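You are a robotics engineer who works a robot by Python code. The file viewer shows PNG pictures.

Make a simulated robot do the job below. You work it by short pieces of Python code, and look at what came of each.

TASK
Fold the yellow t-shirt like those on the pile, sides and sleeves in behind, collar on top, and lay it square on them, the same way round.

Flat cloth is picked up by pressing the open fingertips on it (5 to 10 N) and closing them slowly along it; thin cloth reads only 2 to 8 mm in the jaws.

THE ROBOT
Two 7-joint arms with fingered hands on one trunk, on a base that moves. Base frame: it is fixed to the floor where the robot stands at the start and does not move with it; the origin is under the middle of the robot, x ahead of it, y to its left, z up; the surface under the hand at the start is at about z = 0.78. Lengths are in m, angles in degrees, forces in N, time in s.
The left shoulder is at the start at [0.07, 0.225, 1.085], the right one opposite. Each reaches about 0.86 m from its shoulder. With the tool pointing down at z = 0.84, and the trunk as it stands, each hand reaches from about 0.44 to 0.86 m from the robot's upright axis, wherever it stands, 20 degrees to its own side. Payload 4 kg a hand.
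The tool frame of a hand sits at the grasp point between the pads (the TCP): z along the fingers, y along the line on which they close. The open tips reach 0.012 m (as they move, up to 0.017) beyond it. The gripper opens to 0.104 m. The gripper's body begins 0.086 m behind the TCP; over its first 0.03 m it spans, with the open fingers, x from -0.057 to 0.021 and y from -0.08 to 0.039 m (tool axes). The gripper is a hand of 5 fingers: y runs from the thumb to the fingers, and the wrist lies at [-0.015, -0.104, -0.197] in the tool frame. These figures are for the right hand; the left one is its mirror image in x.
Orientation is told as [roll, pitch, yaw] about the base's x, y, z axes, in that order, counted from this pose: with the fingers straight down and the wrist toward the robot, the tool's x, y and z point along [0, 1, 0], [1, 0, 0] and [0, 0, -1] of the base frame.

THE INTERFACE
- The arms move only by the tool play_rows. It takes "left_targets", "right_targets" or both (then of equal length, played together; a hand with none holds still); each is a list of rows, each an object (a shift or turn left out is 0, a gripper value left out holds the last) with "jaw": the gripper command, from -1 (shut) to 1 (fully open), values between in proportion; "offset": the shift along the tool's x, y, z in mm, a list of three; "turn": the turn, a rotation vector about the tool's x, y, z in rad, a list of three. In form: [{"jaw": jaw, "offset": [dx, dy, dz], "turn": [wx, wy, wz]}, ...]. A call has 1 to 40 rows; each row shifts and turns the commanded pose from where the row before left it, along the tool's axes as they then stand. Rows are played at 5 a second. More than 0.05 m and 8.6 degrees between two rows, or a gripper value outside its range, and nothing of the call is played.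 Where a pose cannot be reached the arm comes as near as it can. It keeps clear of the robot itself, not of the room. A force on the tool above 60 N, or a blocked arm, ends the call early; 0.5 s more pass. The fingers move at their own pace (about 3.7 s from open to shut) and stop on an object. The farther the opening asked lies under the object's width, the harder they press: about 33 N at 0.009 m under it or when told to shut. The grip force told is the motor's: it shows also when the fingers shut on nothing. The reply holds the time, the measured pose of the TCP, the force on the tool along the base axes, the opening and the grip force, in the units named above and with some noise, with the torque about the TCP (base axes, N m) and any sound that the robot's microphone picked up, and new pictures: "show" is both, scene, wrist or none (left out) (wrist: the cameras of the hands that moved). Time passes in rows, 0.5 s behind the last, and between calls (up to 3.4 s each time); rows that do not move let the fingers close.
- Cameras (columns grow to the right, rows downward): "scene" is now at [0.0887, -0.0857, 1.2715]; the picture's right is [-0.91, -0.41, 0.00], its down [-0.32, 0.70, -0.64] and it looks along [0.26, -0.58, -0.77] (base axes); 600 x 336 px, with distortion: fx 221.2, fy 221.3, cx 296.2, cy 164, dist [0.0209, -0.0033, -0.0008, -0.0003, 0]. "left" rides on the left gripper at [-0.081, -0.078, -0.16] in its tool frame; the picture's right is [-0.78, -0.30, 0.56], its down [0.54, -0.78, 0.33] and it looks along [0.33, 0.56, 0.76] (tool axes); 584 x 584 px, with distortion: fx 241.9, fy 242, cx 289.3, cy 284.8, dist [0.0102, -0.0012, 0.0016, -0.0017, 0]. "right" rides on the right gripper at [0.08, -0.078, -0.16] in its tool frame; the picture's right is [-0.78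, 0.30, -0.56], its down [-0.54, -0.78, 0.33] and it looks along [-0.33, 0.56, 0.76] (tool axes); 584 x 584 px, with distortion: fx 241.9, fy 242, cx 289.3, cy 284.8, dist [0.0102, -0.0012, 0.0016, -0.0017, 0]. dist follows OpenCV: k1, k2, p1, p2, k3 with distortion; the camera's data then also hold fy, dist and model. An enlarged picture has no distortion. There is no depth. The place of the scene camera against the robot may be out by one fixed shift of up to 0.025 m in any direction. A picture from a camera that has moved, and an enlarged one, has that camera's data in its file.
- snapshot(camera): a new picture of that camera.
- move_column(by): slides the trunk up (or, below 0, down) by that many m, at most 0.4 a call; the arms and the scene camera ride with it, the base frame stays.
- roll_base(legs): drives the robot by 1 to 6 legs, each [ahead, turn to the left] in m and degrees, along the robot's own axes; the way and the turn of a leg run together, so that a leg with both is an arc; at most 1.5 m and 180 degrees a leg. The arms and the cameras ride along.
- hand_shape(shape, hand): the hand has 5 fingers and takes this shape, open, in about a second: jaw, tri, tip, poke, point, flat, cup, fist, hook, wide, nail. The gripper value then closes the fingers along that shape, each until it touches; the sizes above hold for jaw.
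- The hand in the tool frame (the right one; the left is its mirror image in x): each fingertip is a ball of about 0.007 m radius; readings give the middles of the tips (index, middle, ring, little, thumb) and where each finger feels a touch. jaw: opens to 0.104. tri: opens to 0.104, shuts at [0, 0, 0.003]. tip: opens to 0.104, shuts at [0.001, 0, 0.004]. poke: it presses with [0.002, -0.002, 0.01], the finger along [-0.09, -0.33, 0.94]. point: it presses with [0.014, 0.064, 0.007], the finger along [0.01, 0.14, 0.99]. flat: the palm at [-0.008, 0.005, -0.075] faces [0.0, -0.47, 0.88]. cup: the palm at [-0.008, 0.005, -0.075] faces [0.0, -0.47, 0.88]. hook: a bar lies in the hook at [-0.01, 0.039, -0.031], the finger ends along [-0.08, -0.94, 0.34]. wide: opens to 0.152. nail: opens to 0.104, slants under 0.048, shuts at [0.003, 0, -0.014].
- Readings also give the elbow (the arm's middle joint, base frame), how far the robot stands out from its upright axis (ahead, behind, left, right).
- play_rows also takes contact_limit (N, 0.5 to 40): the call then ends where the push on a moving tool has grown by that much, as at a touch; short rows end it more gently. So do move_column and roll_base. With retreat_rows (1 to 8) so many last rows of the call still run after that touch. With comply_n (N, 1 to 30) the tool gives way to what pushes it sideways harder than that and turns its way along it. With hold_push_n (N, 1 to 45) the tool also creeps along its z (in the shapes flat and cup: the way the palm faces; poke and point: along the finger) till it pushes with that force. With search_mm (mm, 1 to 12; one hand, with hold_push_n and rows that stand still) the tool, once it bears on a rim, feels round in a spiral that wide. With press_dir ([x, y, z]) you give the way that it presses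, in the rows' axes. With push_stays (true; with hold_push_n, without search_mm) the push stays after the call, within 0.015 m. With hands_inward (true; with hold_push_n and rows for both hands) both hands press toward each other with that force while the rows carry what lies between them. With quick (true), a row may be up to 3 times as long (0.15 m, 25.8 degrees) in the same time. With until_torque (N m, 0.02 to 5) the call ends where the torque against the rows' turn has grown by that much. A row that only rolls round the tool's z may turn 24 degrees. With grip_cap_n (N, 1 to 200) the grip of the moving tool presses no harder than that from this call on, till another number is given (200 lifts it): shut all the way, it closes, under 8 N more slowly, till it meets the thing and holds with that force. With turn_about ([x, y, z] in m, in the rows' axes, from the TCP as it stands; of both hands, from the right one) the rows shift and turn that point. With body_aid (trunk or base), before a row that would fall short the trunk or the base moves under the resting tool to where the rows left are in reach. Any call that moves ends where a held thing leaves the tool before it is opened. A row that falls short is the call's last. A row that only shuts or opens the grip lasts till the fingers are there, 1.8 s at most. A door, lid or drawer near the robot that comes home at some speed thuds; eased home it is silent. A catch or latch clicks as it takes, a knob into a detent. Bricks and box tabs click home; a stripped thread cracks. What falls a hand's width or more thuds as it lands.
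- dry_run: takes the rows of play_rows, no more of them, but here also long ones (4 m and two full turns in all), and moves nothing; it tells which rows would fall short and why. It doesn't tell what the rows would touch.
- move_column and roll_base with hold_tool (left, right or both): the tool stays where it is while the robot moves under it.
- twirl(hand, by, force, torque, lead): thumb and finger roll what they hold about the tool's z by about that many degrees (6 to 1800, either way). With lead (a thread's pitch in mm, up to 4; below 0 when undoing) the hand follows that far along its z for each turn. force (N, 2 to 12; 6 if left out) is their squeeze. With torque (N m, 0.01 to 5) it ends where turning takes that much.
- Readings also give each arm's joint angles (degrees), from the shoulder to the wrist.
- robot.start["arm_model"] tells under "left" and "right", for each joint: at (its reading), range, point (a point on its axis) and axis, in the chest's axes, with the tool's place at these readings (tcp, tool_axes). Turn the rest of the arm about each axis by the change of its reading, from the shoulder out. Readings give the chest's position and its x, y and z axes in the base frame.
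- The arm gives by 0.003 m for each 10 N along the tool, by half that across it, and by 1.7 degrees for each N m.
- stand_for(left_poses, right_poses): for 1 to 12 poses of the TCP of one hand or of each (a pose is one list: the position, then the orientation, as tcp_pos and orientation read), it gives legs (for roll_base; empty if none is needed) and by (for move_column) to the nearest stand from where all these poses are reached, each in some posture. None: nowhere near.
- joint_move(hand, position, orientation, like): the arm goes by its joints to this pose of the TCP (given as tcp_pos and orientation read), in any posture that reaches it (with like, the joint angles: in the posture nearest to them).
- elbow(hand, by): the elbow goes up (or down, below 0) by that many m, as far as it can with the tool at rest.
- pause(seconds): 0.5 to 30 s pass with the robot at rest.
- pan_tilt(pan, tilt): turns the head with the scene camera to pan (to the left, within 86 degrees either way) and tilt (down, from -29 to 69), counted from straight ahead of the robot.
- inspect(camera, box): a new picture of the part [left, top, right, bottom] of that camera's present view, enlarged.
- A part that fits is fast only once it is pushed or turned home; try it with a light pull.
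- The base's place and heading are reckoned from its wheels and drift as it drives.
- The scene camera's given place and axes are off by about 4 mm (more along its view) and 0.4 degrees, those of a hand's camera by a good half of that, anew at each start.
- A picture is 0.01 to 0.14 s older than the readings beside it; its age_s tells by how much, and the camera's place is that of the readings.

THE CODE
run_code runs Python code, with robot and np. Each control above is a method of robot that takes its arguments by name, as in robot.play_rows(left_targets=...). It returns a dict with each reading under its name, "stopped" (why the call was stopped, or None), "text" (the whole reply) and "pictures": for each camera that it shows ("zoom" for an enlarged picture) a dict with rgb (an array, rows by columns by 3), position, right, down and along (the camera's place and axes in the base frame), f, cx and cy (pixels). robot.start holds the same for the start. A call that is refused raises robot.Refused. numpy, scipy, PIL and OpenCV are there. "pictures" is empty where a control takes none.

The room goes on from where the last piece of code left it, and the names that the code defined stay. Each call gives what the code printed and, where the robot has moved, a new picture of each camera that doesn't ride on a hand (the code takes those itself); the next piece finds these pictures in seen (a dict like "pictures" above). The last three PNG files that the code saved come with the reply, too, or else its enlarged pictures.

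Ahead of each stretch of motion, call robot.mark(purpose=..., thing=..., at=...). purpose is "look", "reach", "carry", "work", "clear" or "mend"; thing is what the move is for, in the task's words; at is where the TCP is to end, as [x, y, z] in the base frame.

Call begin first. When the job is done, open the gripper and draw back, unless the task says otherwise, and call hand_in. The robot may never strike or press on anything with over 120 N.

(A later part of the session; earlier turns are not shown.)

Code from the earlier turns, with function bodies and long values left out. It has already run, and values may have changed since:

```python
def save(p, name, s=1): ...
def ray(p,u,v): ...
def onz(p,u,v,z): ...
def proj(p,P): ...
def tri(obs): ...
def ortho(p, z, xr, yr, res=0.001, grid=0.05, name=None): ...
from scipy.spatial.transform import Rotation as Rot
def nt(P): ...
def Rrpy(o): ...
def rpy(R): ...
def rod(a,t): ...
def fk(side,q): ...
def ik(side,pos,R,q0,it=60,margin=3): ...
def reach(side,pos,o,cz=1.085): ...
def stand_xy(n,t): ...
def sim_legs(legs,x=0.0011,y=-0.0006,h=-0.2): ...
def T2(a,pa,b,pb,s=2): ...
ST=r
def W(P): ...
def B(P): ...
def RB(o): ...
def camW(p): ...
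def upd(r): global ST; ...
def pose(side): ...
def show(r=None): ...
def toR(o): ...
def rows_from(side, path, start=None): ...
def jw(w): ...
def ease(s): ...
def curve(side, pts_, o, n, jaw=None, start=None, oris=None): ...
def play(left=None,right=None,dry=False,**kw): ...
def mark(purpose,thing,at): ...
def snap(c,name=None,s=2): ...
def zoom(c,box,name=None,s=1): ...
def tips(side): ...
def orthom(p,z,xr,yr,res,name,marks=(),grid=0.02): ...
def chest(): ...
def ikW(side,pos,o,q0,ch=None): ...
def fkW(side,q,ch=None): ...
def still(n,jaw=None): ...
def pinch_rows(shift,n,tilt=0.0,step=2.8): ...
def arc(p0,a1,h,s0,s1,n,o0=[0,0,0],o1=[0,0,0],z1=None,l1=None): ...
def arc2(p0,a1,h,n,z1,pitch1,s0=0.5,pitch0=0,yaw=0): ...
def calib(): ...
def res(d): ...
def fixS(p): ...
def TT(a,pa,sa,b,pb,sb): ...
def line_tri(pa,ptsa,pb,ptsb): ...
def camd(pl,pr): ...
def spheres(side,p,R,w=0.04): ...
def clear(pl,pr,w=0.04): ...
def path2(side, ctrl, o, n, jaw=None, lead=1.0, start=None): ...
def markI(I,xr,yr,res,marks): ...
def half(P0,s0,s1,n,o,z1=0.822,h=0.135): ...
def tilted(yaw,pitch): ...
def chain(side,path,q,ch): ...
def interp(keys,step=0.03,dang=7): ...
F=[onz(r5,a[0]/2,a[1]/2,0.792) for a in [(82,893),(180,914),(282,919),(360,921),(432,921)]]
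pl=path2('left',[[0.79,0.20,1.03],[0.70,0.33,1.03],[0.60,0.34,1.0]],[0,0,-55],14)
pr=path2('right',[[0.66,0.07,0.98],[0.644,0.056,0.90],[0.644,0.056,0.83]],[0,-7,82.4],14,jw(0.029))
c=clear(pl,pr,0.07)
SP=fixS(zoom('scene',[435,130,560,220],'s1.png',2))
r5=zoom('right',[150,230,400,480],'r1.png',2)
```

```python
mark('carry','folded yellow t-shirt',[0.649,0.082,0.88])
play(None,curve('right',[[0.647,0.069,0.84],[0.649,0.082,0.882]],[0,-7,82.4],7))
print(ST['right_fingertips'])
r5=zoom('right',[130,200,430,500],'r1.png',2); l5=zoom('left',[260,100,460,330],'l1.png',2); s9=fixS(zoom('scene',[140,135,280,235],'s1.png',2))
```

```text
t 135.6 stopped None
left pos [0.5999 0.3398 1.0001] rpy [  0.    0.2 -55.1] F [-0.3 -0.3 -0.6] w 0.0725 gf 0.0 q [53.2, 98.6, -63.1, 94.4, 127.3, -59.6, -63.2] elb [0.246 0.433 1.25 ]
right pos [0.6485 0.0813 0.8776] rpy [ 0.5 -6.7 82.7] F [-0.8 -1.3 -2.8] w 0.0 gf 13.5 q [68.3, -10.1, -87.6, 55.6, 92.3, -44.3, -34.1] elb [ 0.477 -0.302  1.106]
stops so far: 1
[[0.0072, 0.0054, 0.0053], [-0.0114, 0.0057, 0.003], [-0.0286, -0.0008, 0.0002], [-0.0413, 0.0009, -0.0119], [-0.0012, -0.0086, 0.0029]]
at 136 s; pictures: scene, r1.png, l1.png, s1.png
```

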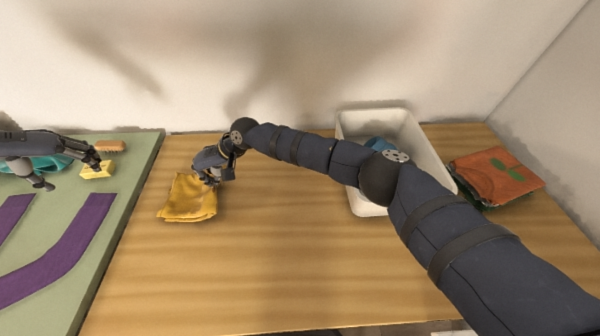

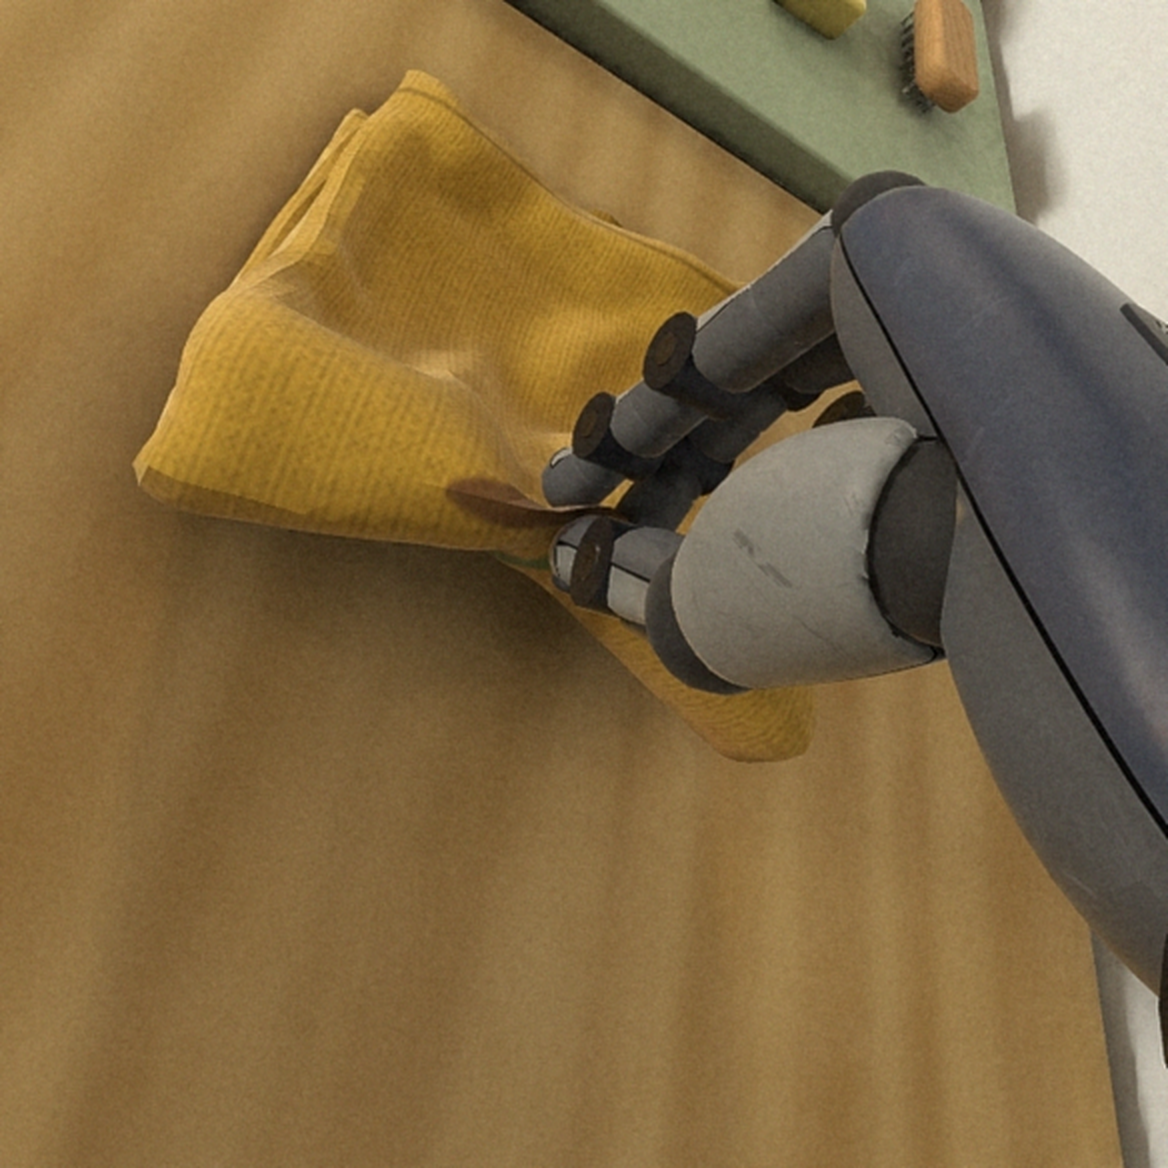

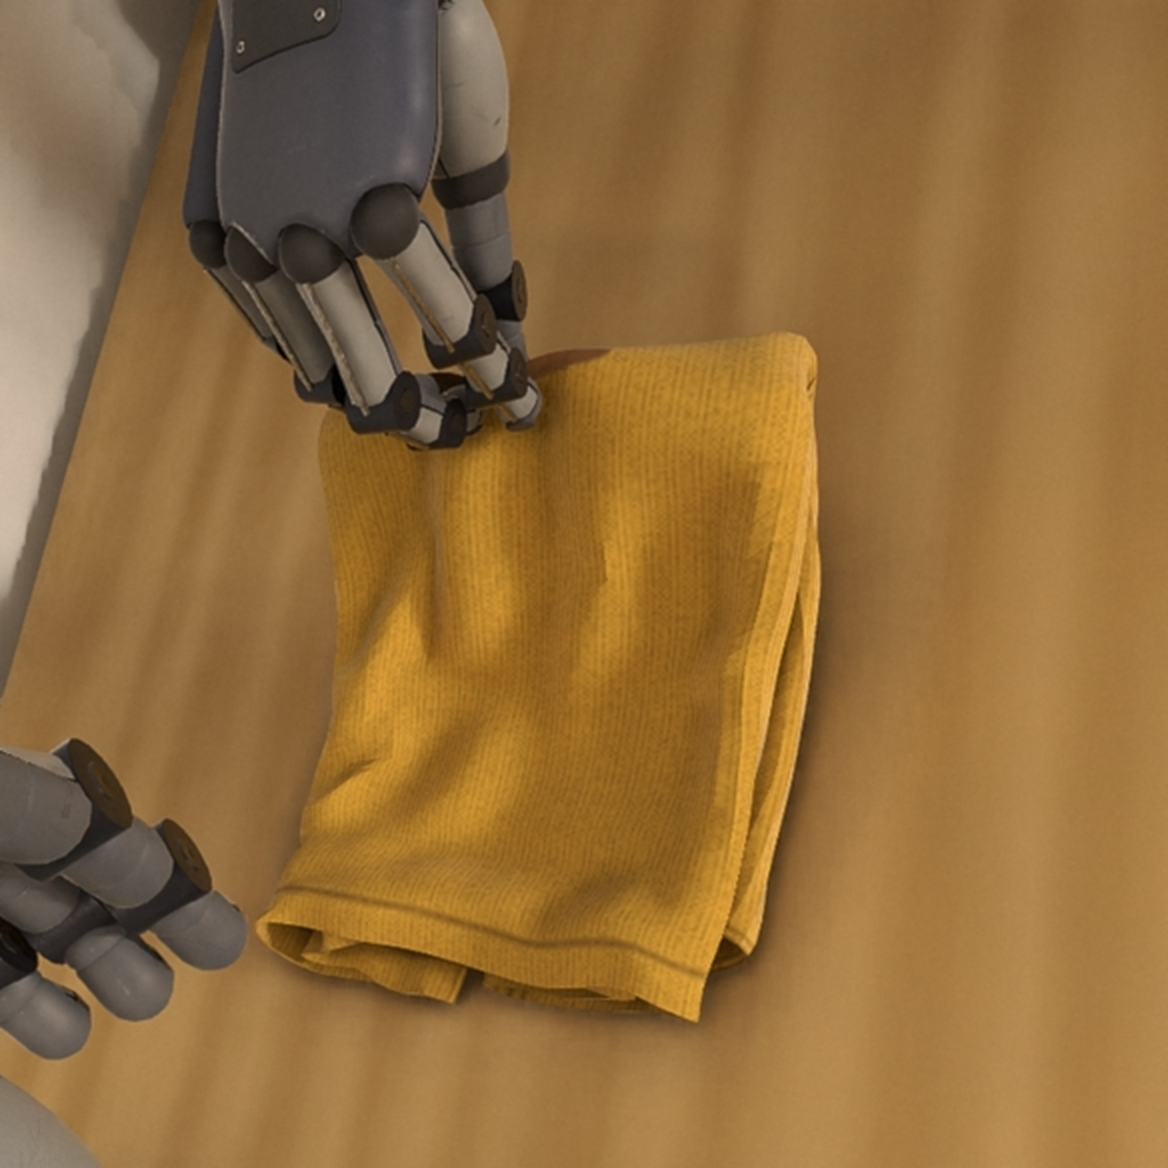

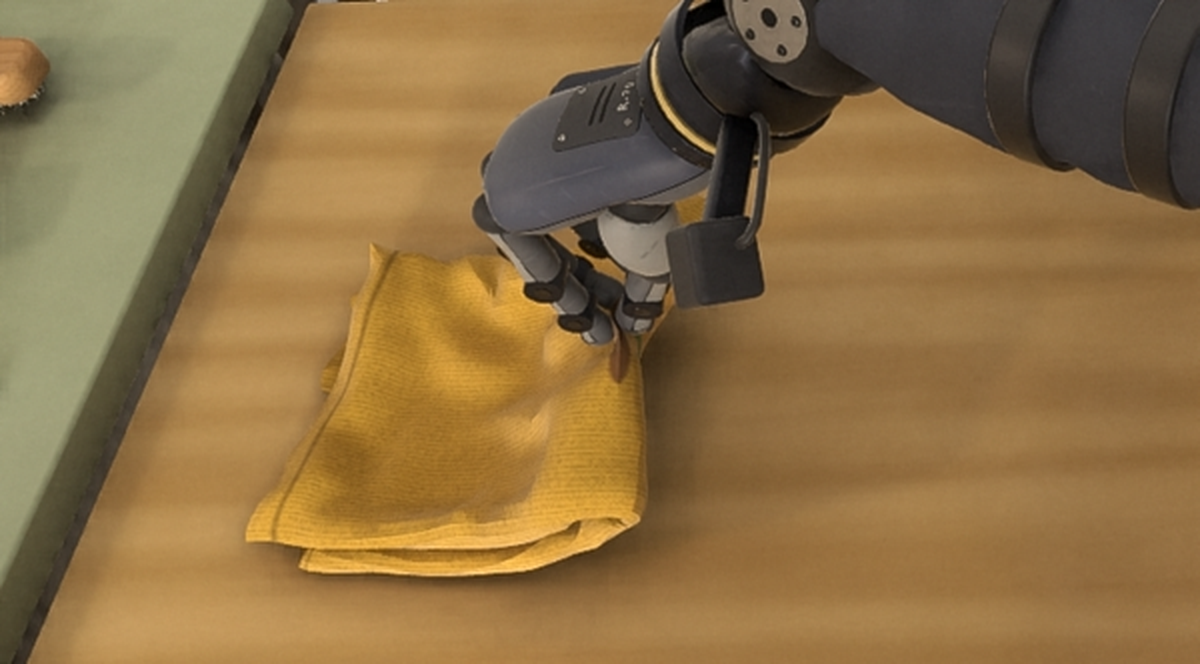

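```python
mark('carry','folded yellow t-shirt',[0.65,0.08,1.05])
play(None,curve('right',[[0.652,0.105,0.95],[0.654,0.11,1.01],[0.65,0.08,1.05]],[0,-7,80],12))
print(ST['right_fingertips'])
r5=zoom('right',[130,200,430,500],'r1.png',2); l5=snap('left','l1.png',2); s9=fixS(zoom('scene',[130,80,310,235],'s1.png',2))
```

```text
t 138.7 stopped None
left pos [0.6    0.3396 1.0003] rpy [  0.    0.2 -55.1] F [-0.3 -0.7 -1.1] w 0.0725 gf 0.1 q [53.3, 98.6, -63.1, 94.4, 127.3, -59.6, -63.2] elb [0.246 0.433 1.25 ]
right pos [0.6502 0.0796 1.0503] rpy [ 0.  -6.7 80.1] F [ 0.9 -0.9 -0.4] w 0.0 gf 13.7 q [87.3, -7.0, -84.0, 66.8, 96.9, -52.5, -17.4] elb [ 0.501 -0.323  1.21 ]
stops so far: 1
[[0.0072, 0.0054, 0.0053], [-0.0114, 0.0057, 0.003], [-0.0286, -0.0008, 0.0002], [-0.0413, 0.0009, -0.0119], [-0.0012, -0.0086, 0.0029]]
at 141 s; pictures: scene, r1.png, l1.png, s1.png
```

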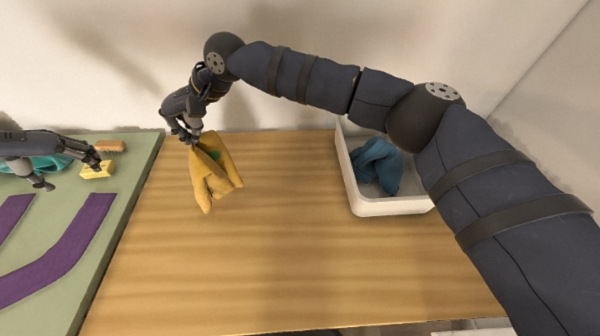

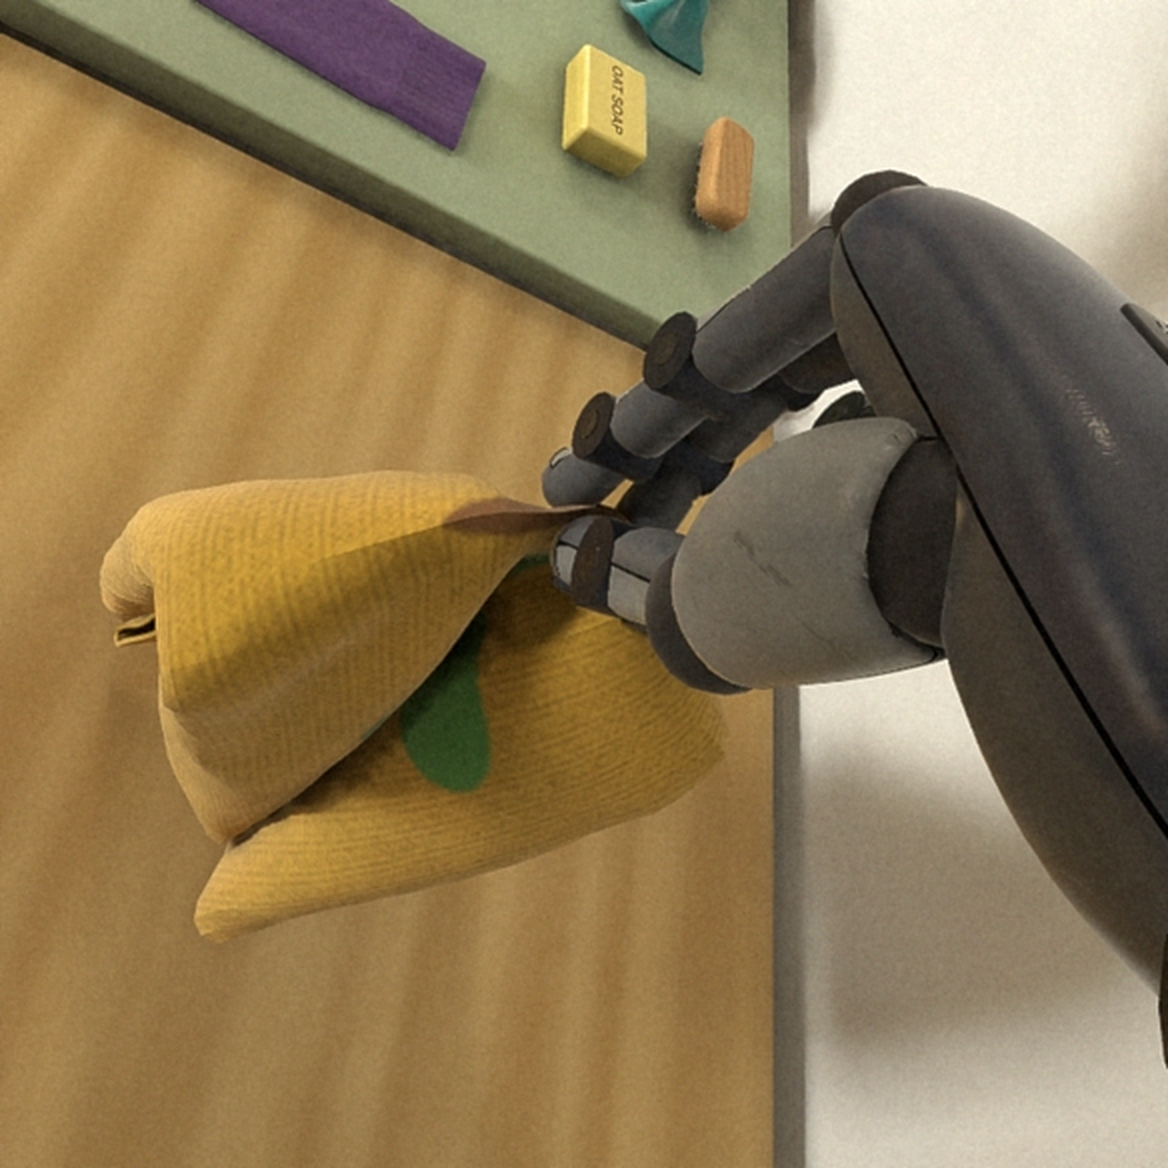

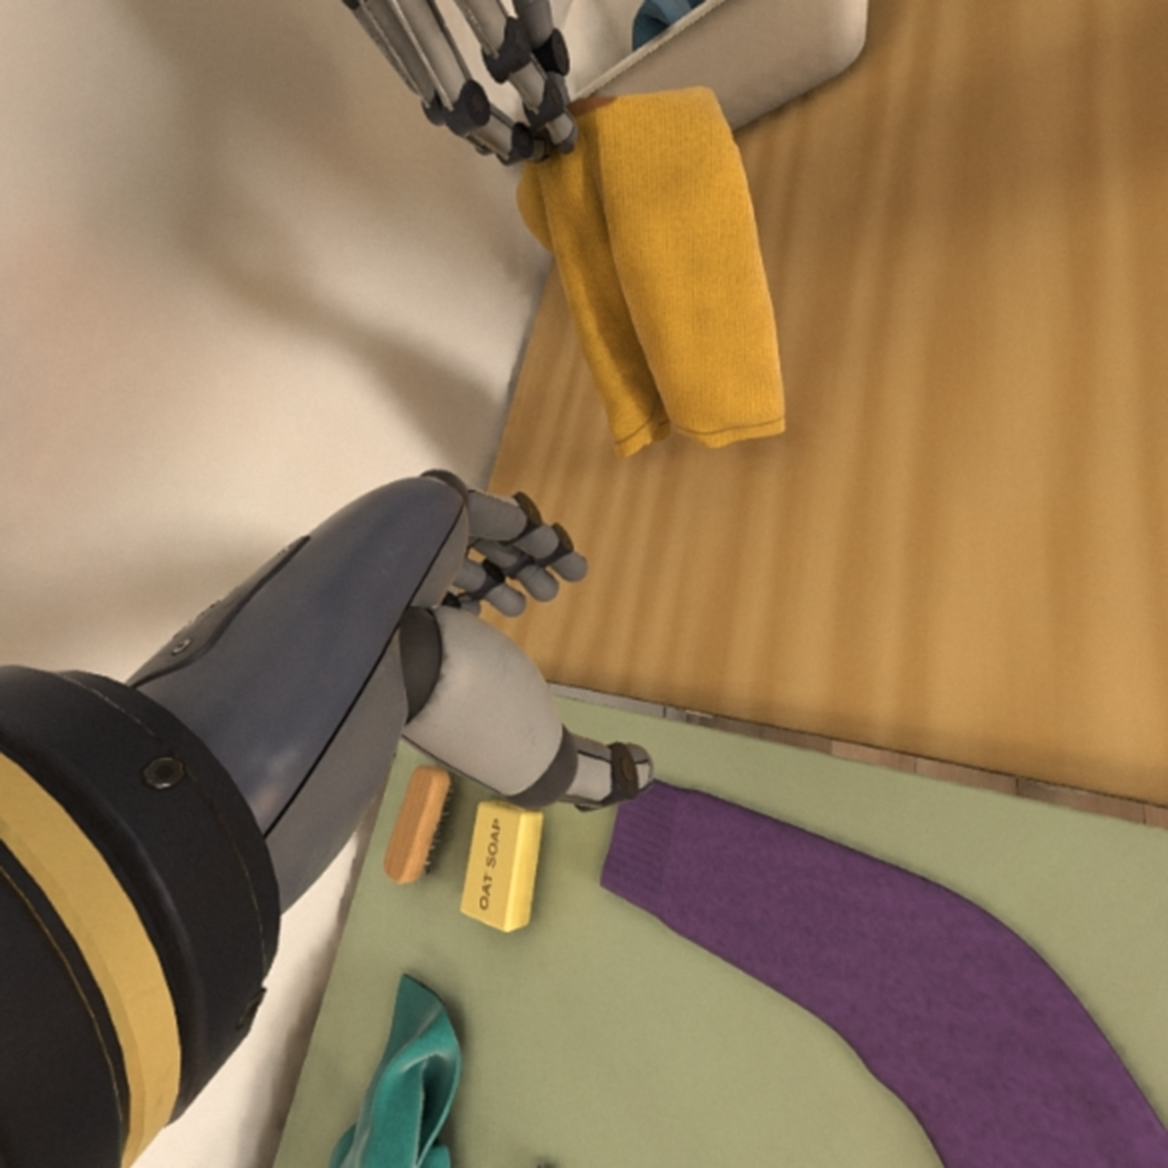

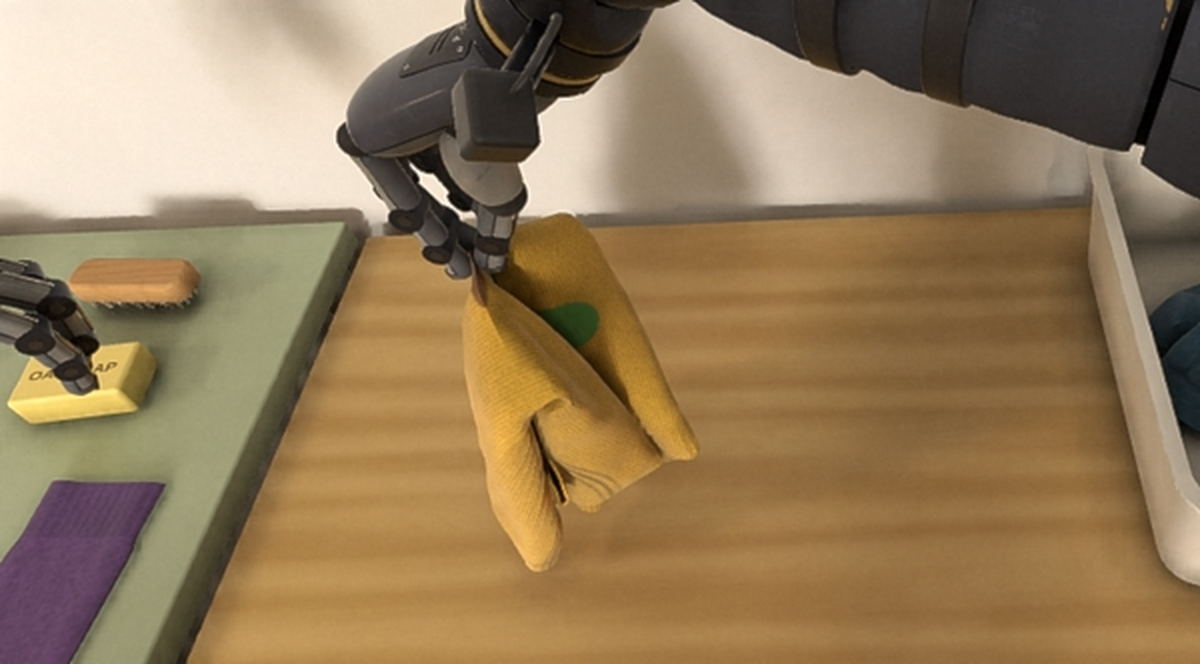

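```python
p,R=pose('right')
def rel(X): d=X[0]-p; return np.round(Rot.from_euler('z',-80,degrees=True).as_matrix()@d,3),X[1]
print('axes: toward fingers, toward robot, up')
print('hem near',rel(TT(s9,(540,570),2,l5,(783,430),2)))
print('fold near',rel(TT(s9,(560,400),2,r5,(175,708),2)),rel(TT(s9,(560,400),2,l5,(710,88),2)))
print('fold far',rel(TT(s9,(565,215),2,r5,(722,750),2)))
print('shoulder near',rel(TT(s9,(660,462),2,r5,(232,843),2)))
print('shoulder far',rel(TT(s9,(695,455),2,r5,(212,938),2)))
z1=fixS(zoom('scene',[180,120,260,220],'s1.png',2)); z2=zoom('left',[240,20,420,240],'l1.png',2); z3=zoom('right',[140,300,330,460],'r1.png',2)
```

```text
axes: toward fingers, toward robot, up
hem near (array([ 0.021,  0.065, -0.249]), 0.0001)
fold near (array([-0.051,  0.049, -0.055]), 0.002) (array([-0.055,  0.056, -0.042]), 0.0018)
fold far (array([-0.024, -0.058, -0.022]), 0.0008)
shoulder near (array([-0.046, -0.02 , -0.231]), 0.0001)
shoulder far (array([-0.073, -0.025, -0.224]), 0.0005)
at 141 s; pictures: s1.png, l1.png, r1.png
```

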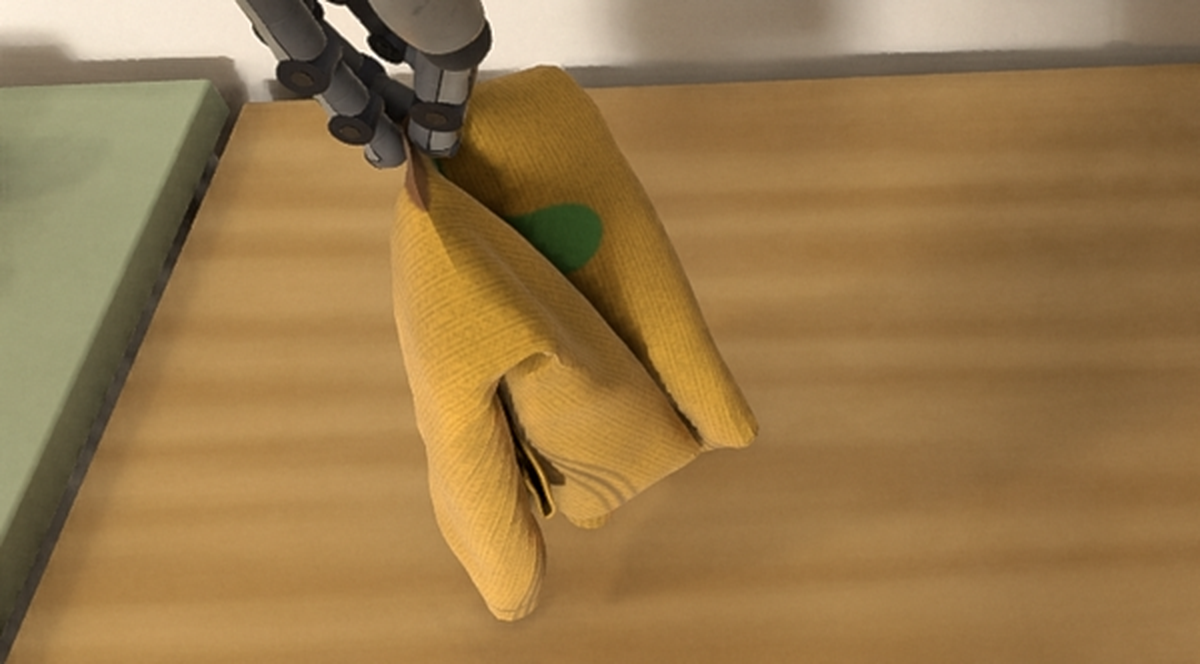

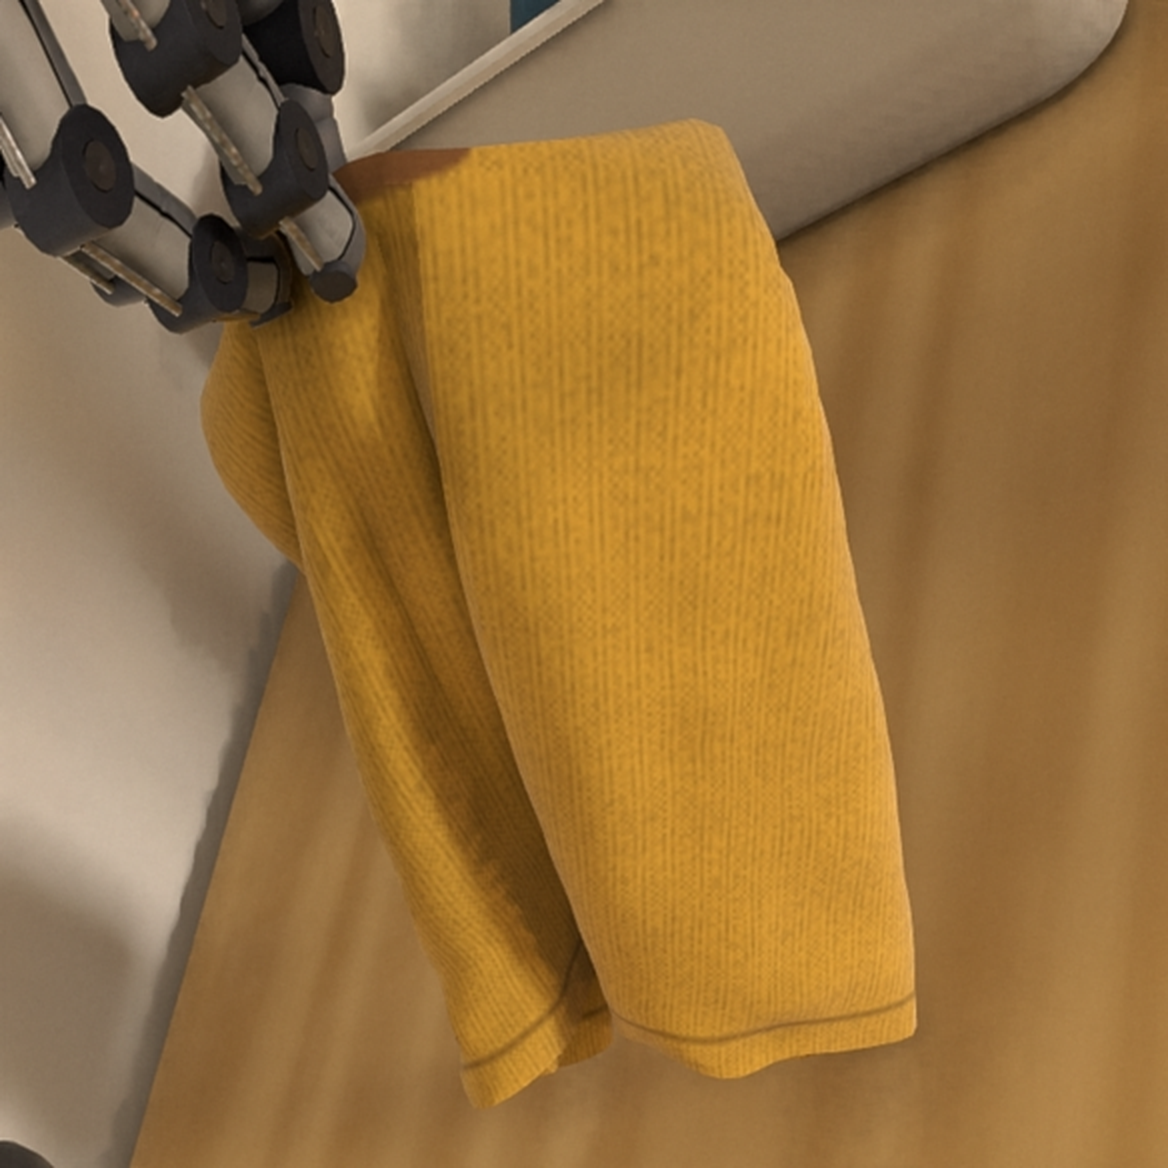

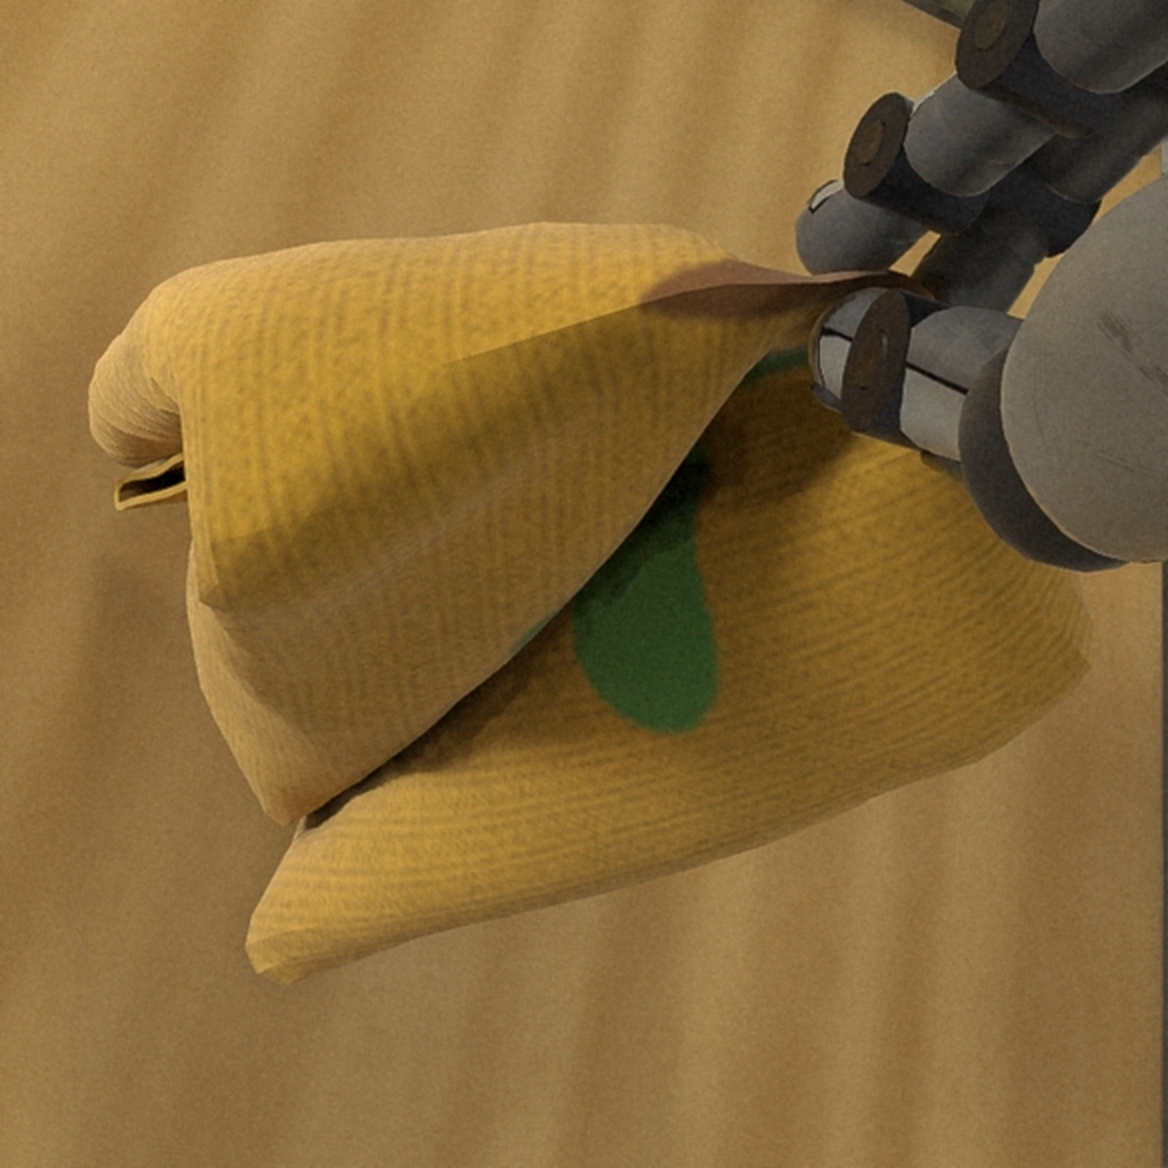

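```python
def Rz(a): return Rot.from_euler('z',a,degrees=True).as_matrix()
def Rroll(yaw,roll,pitch=0): return Rz(yaw)@Rrpy([roll,pitch,0])
print(Rroll(0,-45)[:,2])
PSI=-25; PRH=np.array([0.60,-0.085,1.05]); RRH=Rroll(PSI,0,-7)
corner=PRH+Rz(PSI)@np.array([-0.053,0.053,-0.048])
edge=(corner-PRH)/np.linalg.norm(corner-PRH)
RLH=Rroll(PSI+45,-45,0)
grasp=corner-edge*0.018+[0,0,-0.012]
pre=grasp-RLH[:,2]*0.085
print(corner,grasp,pre)
pr=path2('right',[[0.63,0.0,1.055],PRH],RRH,20)
pl=path2('left',[[0.56,0.28,1.03],[0.55,0.16,1.06],pre],RLH,20,jw(0.055))
print(clear(pl,pr,0.055))
print(clear([(grasp,RLH)],[(PRH,RRH)],0.055))
flat=PRH+Rz(PSI)@np.array([0,0.072,-0.012])
for roll in (-45,-35): print(clear([(flat,Rroll(PSI,roll))],[(PRH,RRH)],0.005))
play(pl+[(grasp,RLH,None)],pr+[pr[-1]],dry=True)
for s_,P in (('left',pl),('right',pr)):
    res_=chain(s_,P,np.array(ST[s_+'_joint angles']),None); print(s_,np.round(res_[-1][0]),max(x[1] for x in res_))
```

```text
[ 0.     -0.7071 -0.7071]
[ 0.5744 -0.0146  1.002 ] [ 0.5795 -0.0288  0.9997] [0.559  0.0277 1.0598]
[0.171 0.171 0.17  0.169 0.167 0.165 0.163 0.16  0.157 0.143 0.123 0.104
 0.087 0.071 0.057 0.047 0.04  0.036 0.037 0.026]
[0.003]
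[0.005]
[-0.017]
left hand would fall short: row 16, 17, 18, 19, 20, 21 (row 16: joint 4 at its end (1 is at the shoulder); short by 0.018 m and 4.0 degrees; the last pose is in reach with the trunk moved by 0.05 m; with body_aid the robot looks for a place from which the rows are in reach)
left fingertips at the last pose, as now bent (base frame): [[0.43, -0.601, 1.003], [0.43, -0.589, 0.991], [0.431, -0.574, 0.981], [0.434, -0.555, 0.981], [0.344, -0.591, 0.999]]
right fingertips at the last pose, as now bent (base frame): [[0.391, -0.65, 1.045], [0.378, -0.662, 1.047], [0.361, -0.668, 1.049], [0.35, -0.677, 1.061], [0.377, -0.645, 1.045]]
left [-22. 144.  -9. 141. 148.  27.  39.] 0.04687798034860546
right [ 100.   -2.  -97.  104.   61. -105.  120.] 1.5133664156690694e-05
at 141 s; pictures: scene
```

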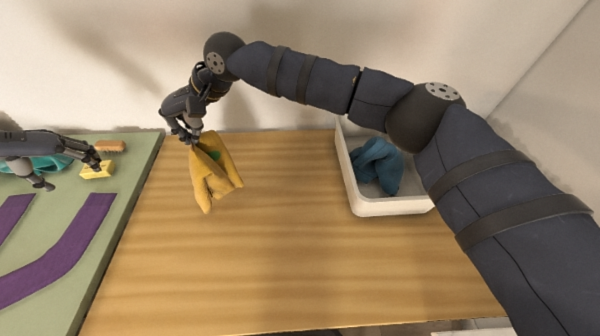

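```python
def plan(PRH,PSI,rollL=-50,rollR=8):
    RRH=Rroll(PSI,rollR,-7); PRH=np.array(PRH)
    corner=PRH+Rz(PSI)@np.array([-0.053,0.053,-0.048]); edge=(corner-PRH)/np.linalg.norm(corner-PRH)
    RLH=Rroll(PSI+42,rollL,0); grasp=corner-edge*0.016+[0,0,-0.012]; pre=grasp-RLH[:,2]*0.085
    flat=PRH+Rz(PSI)@np.array([0,0.074,-0.014]); RF=Rroll(PSI-10,rollL,0)
    q,e=ikW('left',pre,RLH,[55,35,-65,115,40,-70,80]); q2,e2=ikW('left',grasp,RLH,q); q3,e3=ikW('left',flat,RF,q2)
    res_=chain('right',path2('right',[PRH],RRH,20),np.array(ST['right_joint angles']),None)
    print(PRH,PSI,'L',np.round(q),np.round(q3),round(e+e2+e3,4),'R',np.round(res_[-1][0]),round(max(x[1] for x in res_),4),clear([(grasp,RLH)],[(PRH,RRH)],0.04),clear([(flat,RF)],[(PRH,RRH)],0.005))
for P_,ps in [((0.67,-0.12,1.05),-25),((0.68,-0.15,1.05),-30),((0.70,-0.12,1.05),-15),((0.66,-0.17,1.05),-35)]: plan(P_,ps)
```

```text
[ 0.67 -0.12  1.05] -25 L [ 36.  71. -44. 139.  33. -53. 114.] [ 61.  50. -60.  88. 116. -54.   9.] 0.0 R [ 95.   8. -95. 102.  51. -95. 113.] 0.0 [0.022] [0.046]
[ 0.68 -0.15  1.05] -30 L [ 40.  64. -45. 133.  39. -53. 105.] [ 64.  41. -59.  79. 116. -60.   5.] 0.0 R [ 95.  11. -95. 101.  51. -96. 114.] 0.0 [0.022] [0.046]
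[ 0.7  -0.12  1.05] -15 L [ 38.  62. -46. 141.  23. -70. 122.] [ 62.  53. -63.  92. 110. -45.  20.] 0.0 R [ 95.  11. -95.  98.  50. -83. 101.] 0.0 [0.022] [0.046]
[ 0.66 -0.17  1.05] -35 L [ 41.  63. -46. 132.  42. -51. 100.] [ 64.  38. -60.  78. 116. -62.   4.] 0.0002 R [  95.   13.  -94.  106.   52. -102.  120.] 0.0 [0.022] [0.046]
at 141 s; pictures: none, as the robot has not moved
```

```python
PSI=-30; PRH=np.array([0.68,-0.15,1.055]); RRH=Rroll(PSI,8,-7)
pr=curve('right',[[0.67,-0.03,1.06],PRH],RRH,22)
play(None,pr,dry=True)
mark('mend','curled yellow t-shirt, to spread it with the other hand',PRH)
play(None,pr)
r5=zoom('right',[110,230,410,530],'r1.png',2); l5=snap('left','l1.png',2); s9=fixS(zoom('scene',[220,80,380,240],'s1.png',2))
```

```text
every row is in reach
right fingertips at the last pose, as now bent (base frame): [[0.438, -0.742, 1.051], [0.424, -0.753, 1.05], [0.407, -0.759, 1.05], [0.394, -0.768, 1.06], [0.424, -0.736, 1.05]]
t 146.3 stopped None
left pos [0.5998 0.3398 0.9999] rpy [  0.    0.2 -55.1] F [-1.1 -0.   0.6] w 0.0725 gf 0.0 q [53.2, 98.6, -63.3, 94.4, 127.3, -59.4, -63.3] elb [0.246 0.433 1.251]
right pos [ 0.6785 -0.15    1.0534] rpy [  8.1  -7.3 -30.3] F [ 0.1 -0.8 -1.6] w 0.0 gf 13.5 q [95.2, 11.3, -94.3, 101.8, 50.7, -97.0, 114.6] elb [ 0.489 -0.427  1.253]
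stops so far: 1
at 149 s; pictures: scene, r1.png, l1.png, s1.png
```

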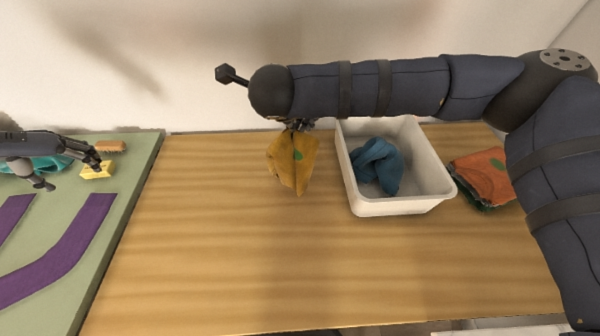

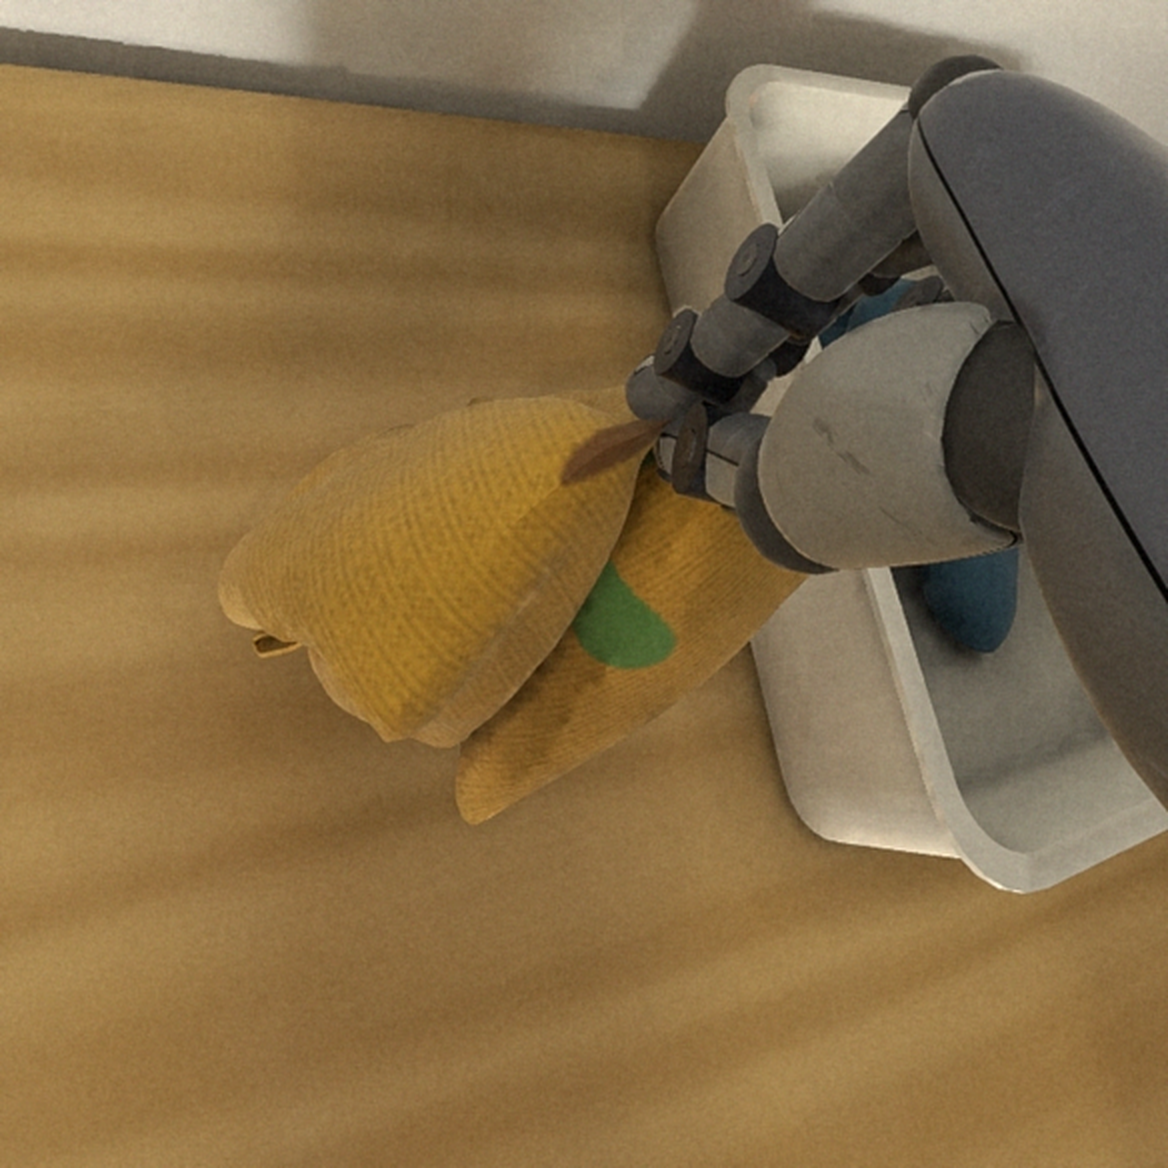

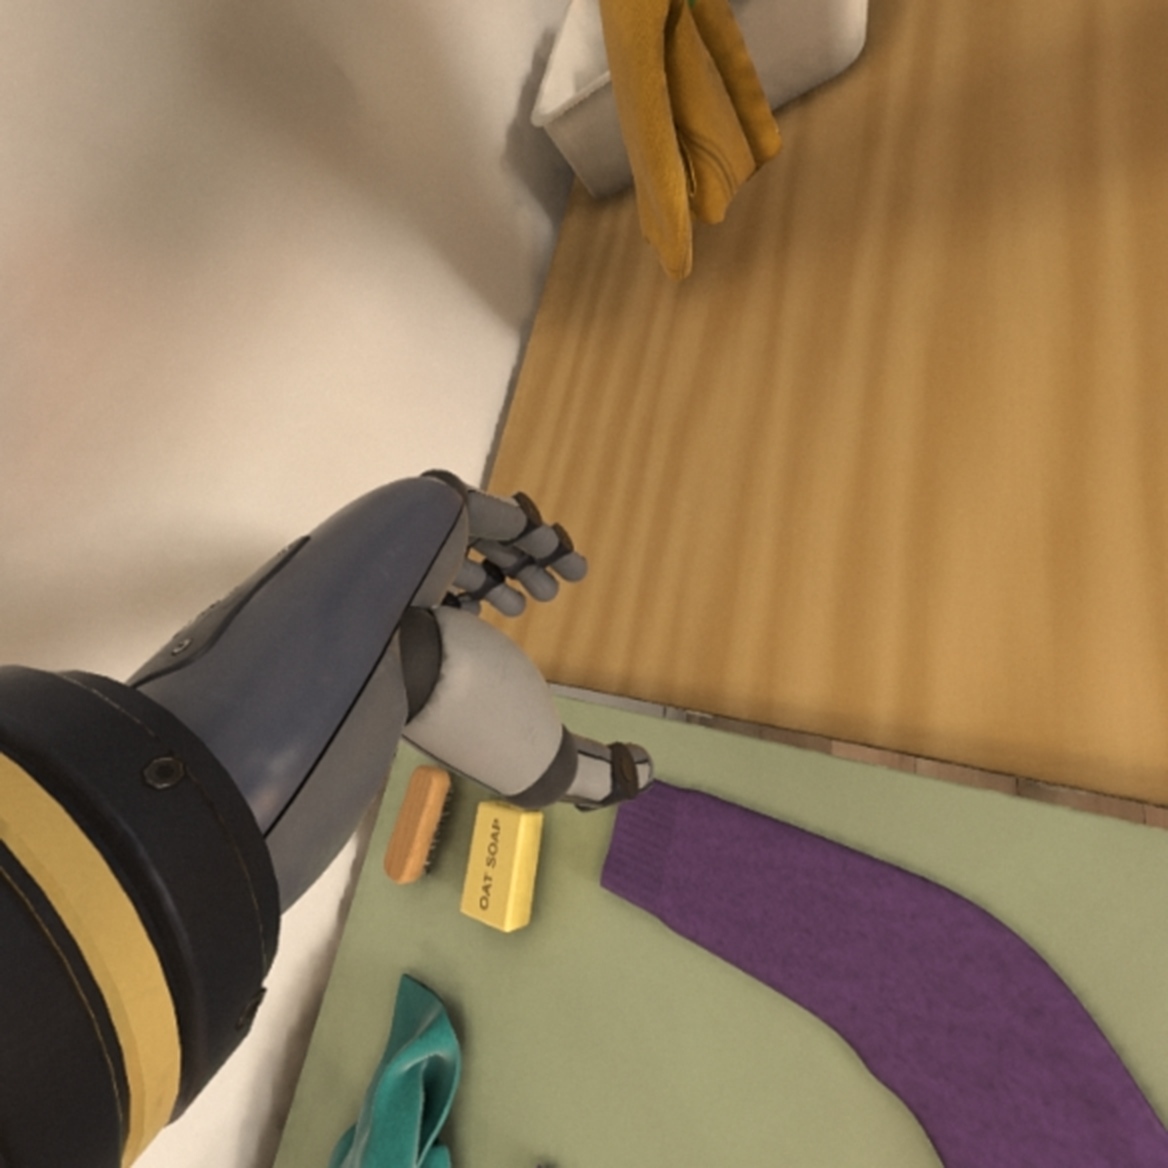

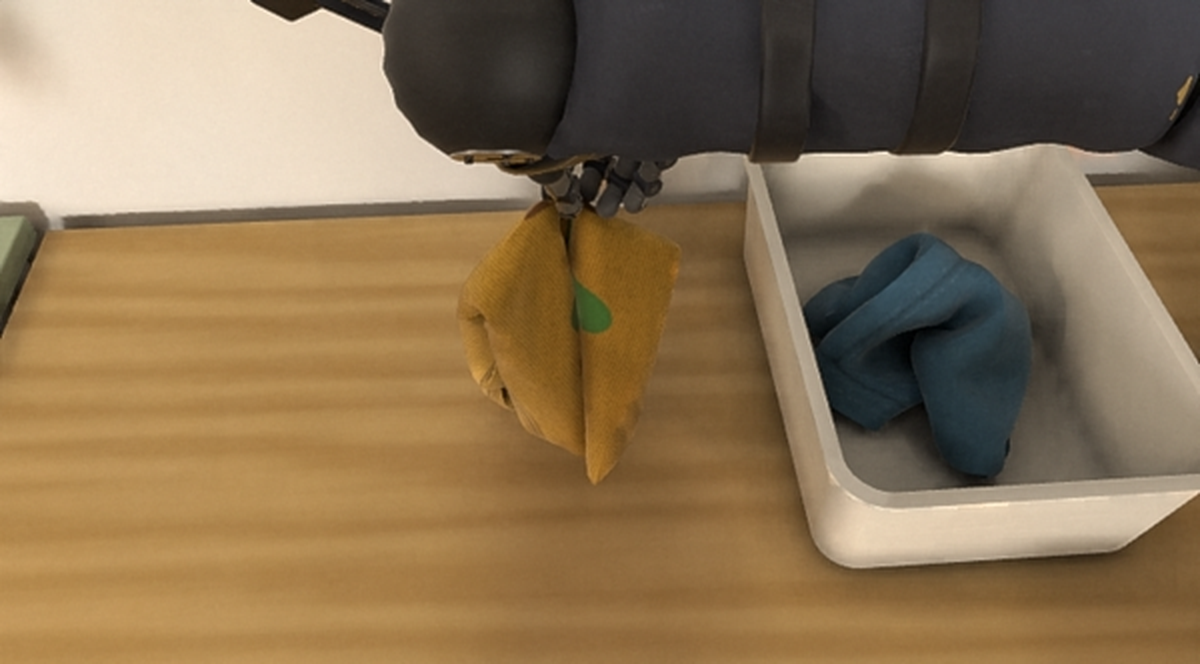

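```python
p,R=pose('right')
c1=TT(s9,(465,315),2,r5,(388,738),2); print('corner',c1,c1[0]-p)
c2=TT(s9,(527,219),2,r5,(564,482),2); print('print end',c2,c2[0]-p)
print('sh far',TT(s9,(597,484),2,r5,(477,822),2),TT(s9,(597,484),2,l5,(779,147),2))
print('hem',TT(l5,(682,277),2,r5,(222,590),2))
corner=c1[0]; e=corner-c2[0]; print('edge dir',np.degrees(np.arctan2(e[1],e[0])),np.degrees(np.arcsin(e[2]/np.linalg.norm(e))))
yaw=np.degrees(np.arctan2(e[1],e[0]))-90
```

```text
corner (array([ 0.6288, -0.0955,  1.0086]), 0.0043) [-0.0497  0.0545 -0.0448]
print end (array([ 0.667 , -0.1294,  1.0419]), 0.0019) [-0.0115  0.0206 -0.0115]
sh far (array([ 0.6066, -0.1688,  0.8359]), 0.0004) (array([ 0.6068, -0.1692,  0.8403]), 0.0021)
hem (array([ 0.7025, -0.0907,  0.8111]), 0.0033)
edge dir 138.40421050516764 -33.091411327165524
at 149 s; pictures: none, as the robot has not moved
```

```python
RLH=Rroll(36,-68,0); grasp=np.array([0.645,-0.111,1.003]); pre=grasp-RLH[:,2]*0.09
qL=np.array(ST['left_joint angles'])
for seed in ([40,64,-45,133,39,-53,105],[50,50,-65,130,20,-50,110],[60,55,-75,130,10,-40,110]):
    q,e=ikW('left',pre,RLH,seed); q2,e2=ikW('left',grasp,RLH,q); print(np.round(q),np.round(q2),round(e+e2,4),np.round(fkW('left',q)[2][3],2))
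    P=[fkW('left',qL+(q-qL)*s_) for s_ in np.linspace(0,1,11)]
    print([np.round(x[0],2).tolist() for x in P]); print(clear([(x[0],x[1]) for x in P],[pose('right')]*11,0.07))
print(pre,clear([(grasp,RLH)],[pose('right')],0.06))
```

```text
[ 37.  57. -74. 141. -24. -71. 160.] [ 41.  42. -74. 131. -19. -76. 154.] 0.0261 [0.38 0.36 1.07]
[[0.6, 0.34, 1.0], [0.58, 0.32, 0.95], [0.57, 0.3, 0.92], [0.57, 0.28, 0.89], [0.57, 0.25, 0.87], [0.59, 0.21, 0.86], [0.6, 0.17, 0.86], [0.62, 0.11, 0.87], [0.63, 0.06, 0.9], [0.63, -0.0, 0.96], [0.61, -0.05, 1.02]]
[0.355 0.336 0.293 0.259 0.234 0.213 0.184 0.149 0.128 0.102 0.07 ]
[ 49.  58. -87. 141. -24. -74. 166.] [ 51.  43. -85. 131. -18. -79. 162.] 0.026 [0.4  0.36 1.1 ]
[[0.6, 0.34, 1.0], [0.58, 0.32, 0.95], [0.57, 0.3, 0.92], [0.56, 0.28, 0.89], [0.57, 0.25, 0.87], [0.58, 0.22, 0.86], [0.6, 0.18, 0.86], [0.62, 0.13, 0.87], [0.63, 0.06, 0.91], [0.63, 0.0, 0.96], [0.61, -0.05, 1.02]]
[0.355 0.336 0.293 0.259 0.235 0.215 0.185 0.15  0.126 0.102 0.07 ]
[ 54.  58. -92. 141. -24. -75. 169.] [ 56.  44. -90. 131. -17. -80. 165.] 0.026 [0.41 0.35 1.11]
[[0.6, 0.34, 1.0], [0.58, 0.32, 0.95], [0.56, 0.3, 0.92], [0.56, 0.28, 0.89], [0.57, 0.26, 0.87], [0.58, 0.22, 0.86], [0.6, 0.18, 0.86], [0.62, 0.13, 0.87], [0.64, 0.07, 0.91], [0.63, 0.01, 0.96], [0.61, -0.05, 1.02]]
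[0.355 0.336 0.292 0.258 0.235 0.214 0.185 0.149 0.125 0.102 0.07 ]
[ 0.596  -0.0435  1.0367] [0.038]
at 149 s; pictures: none, as the robot has not moved
```

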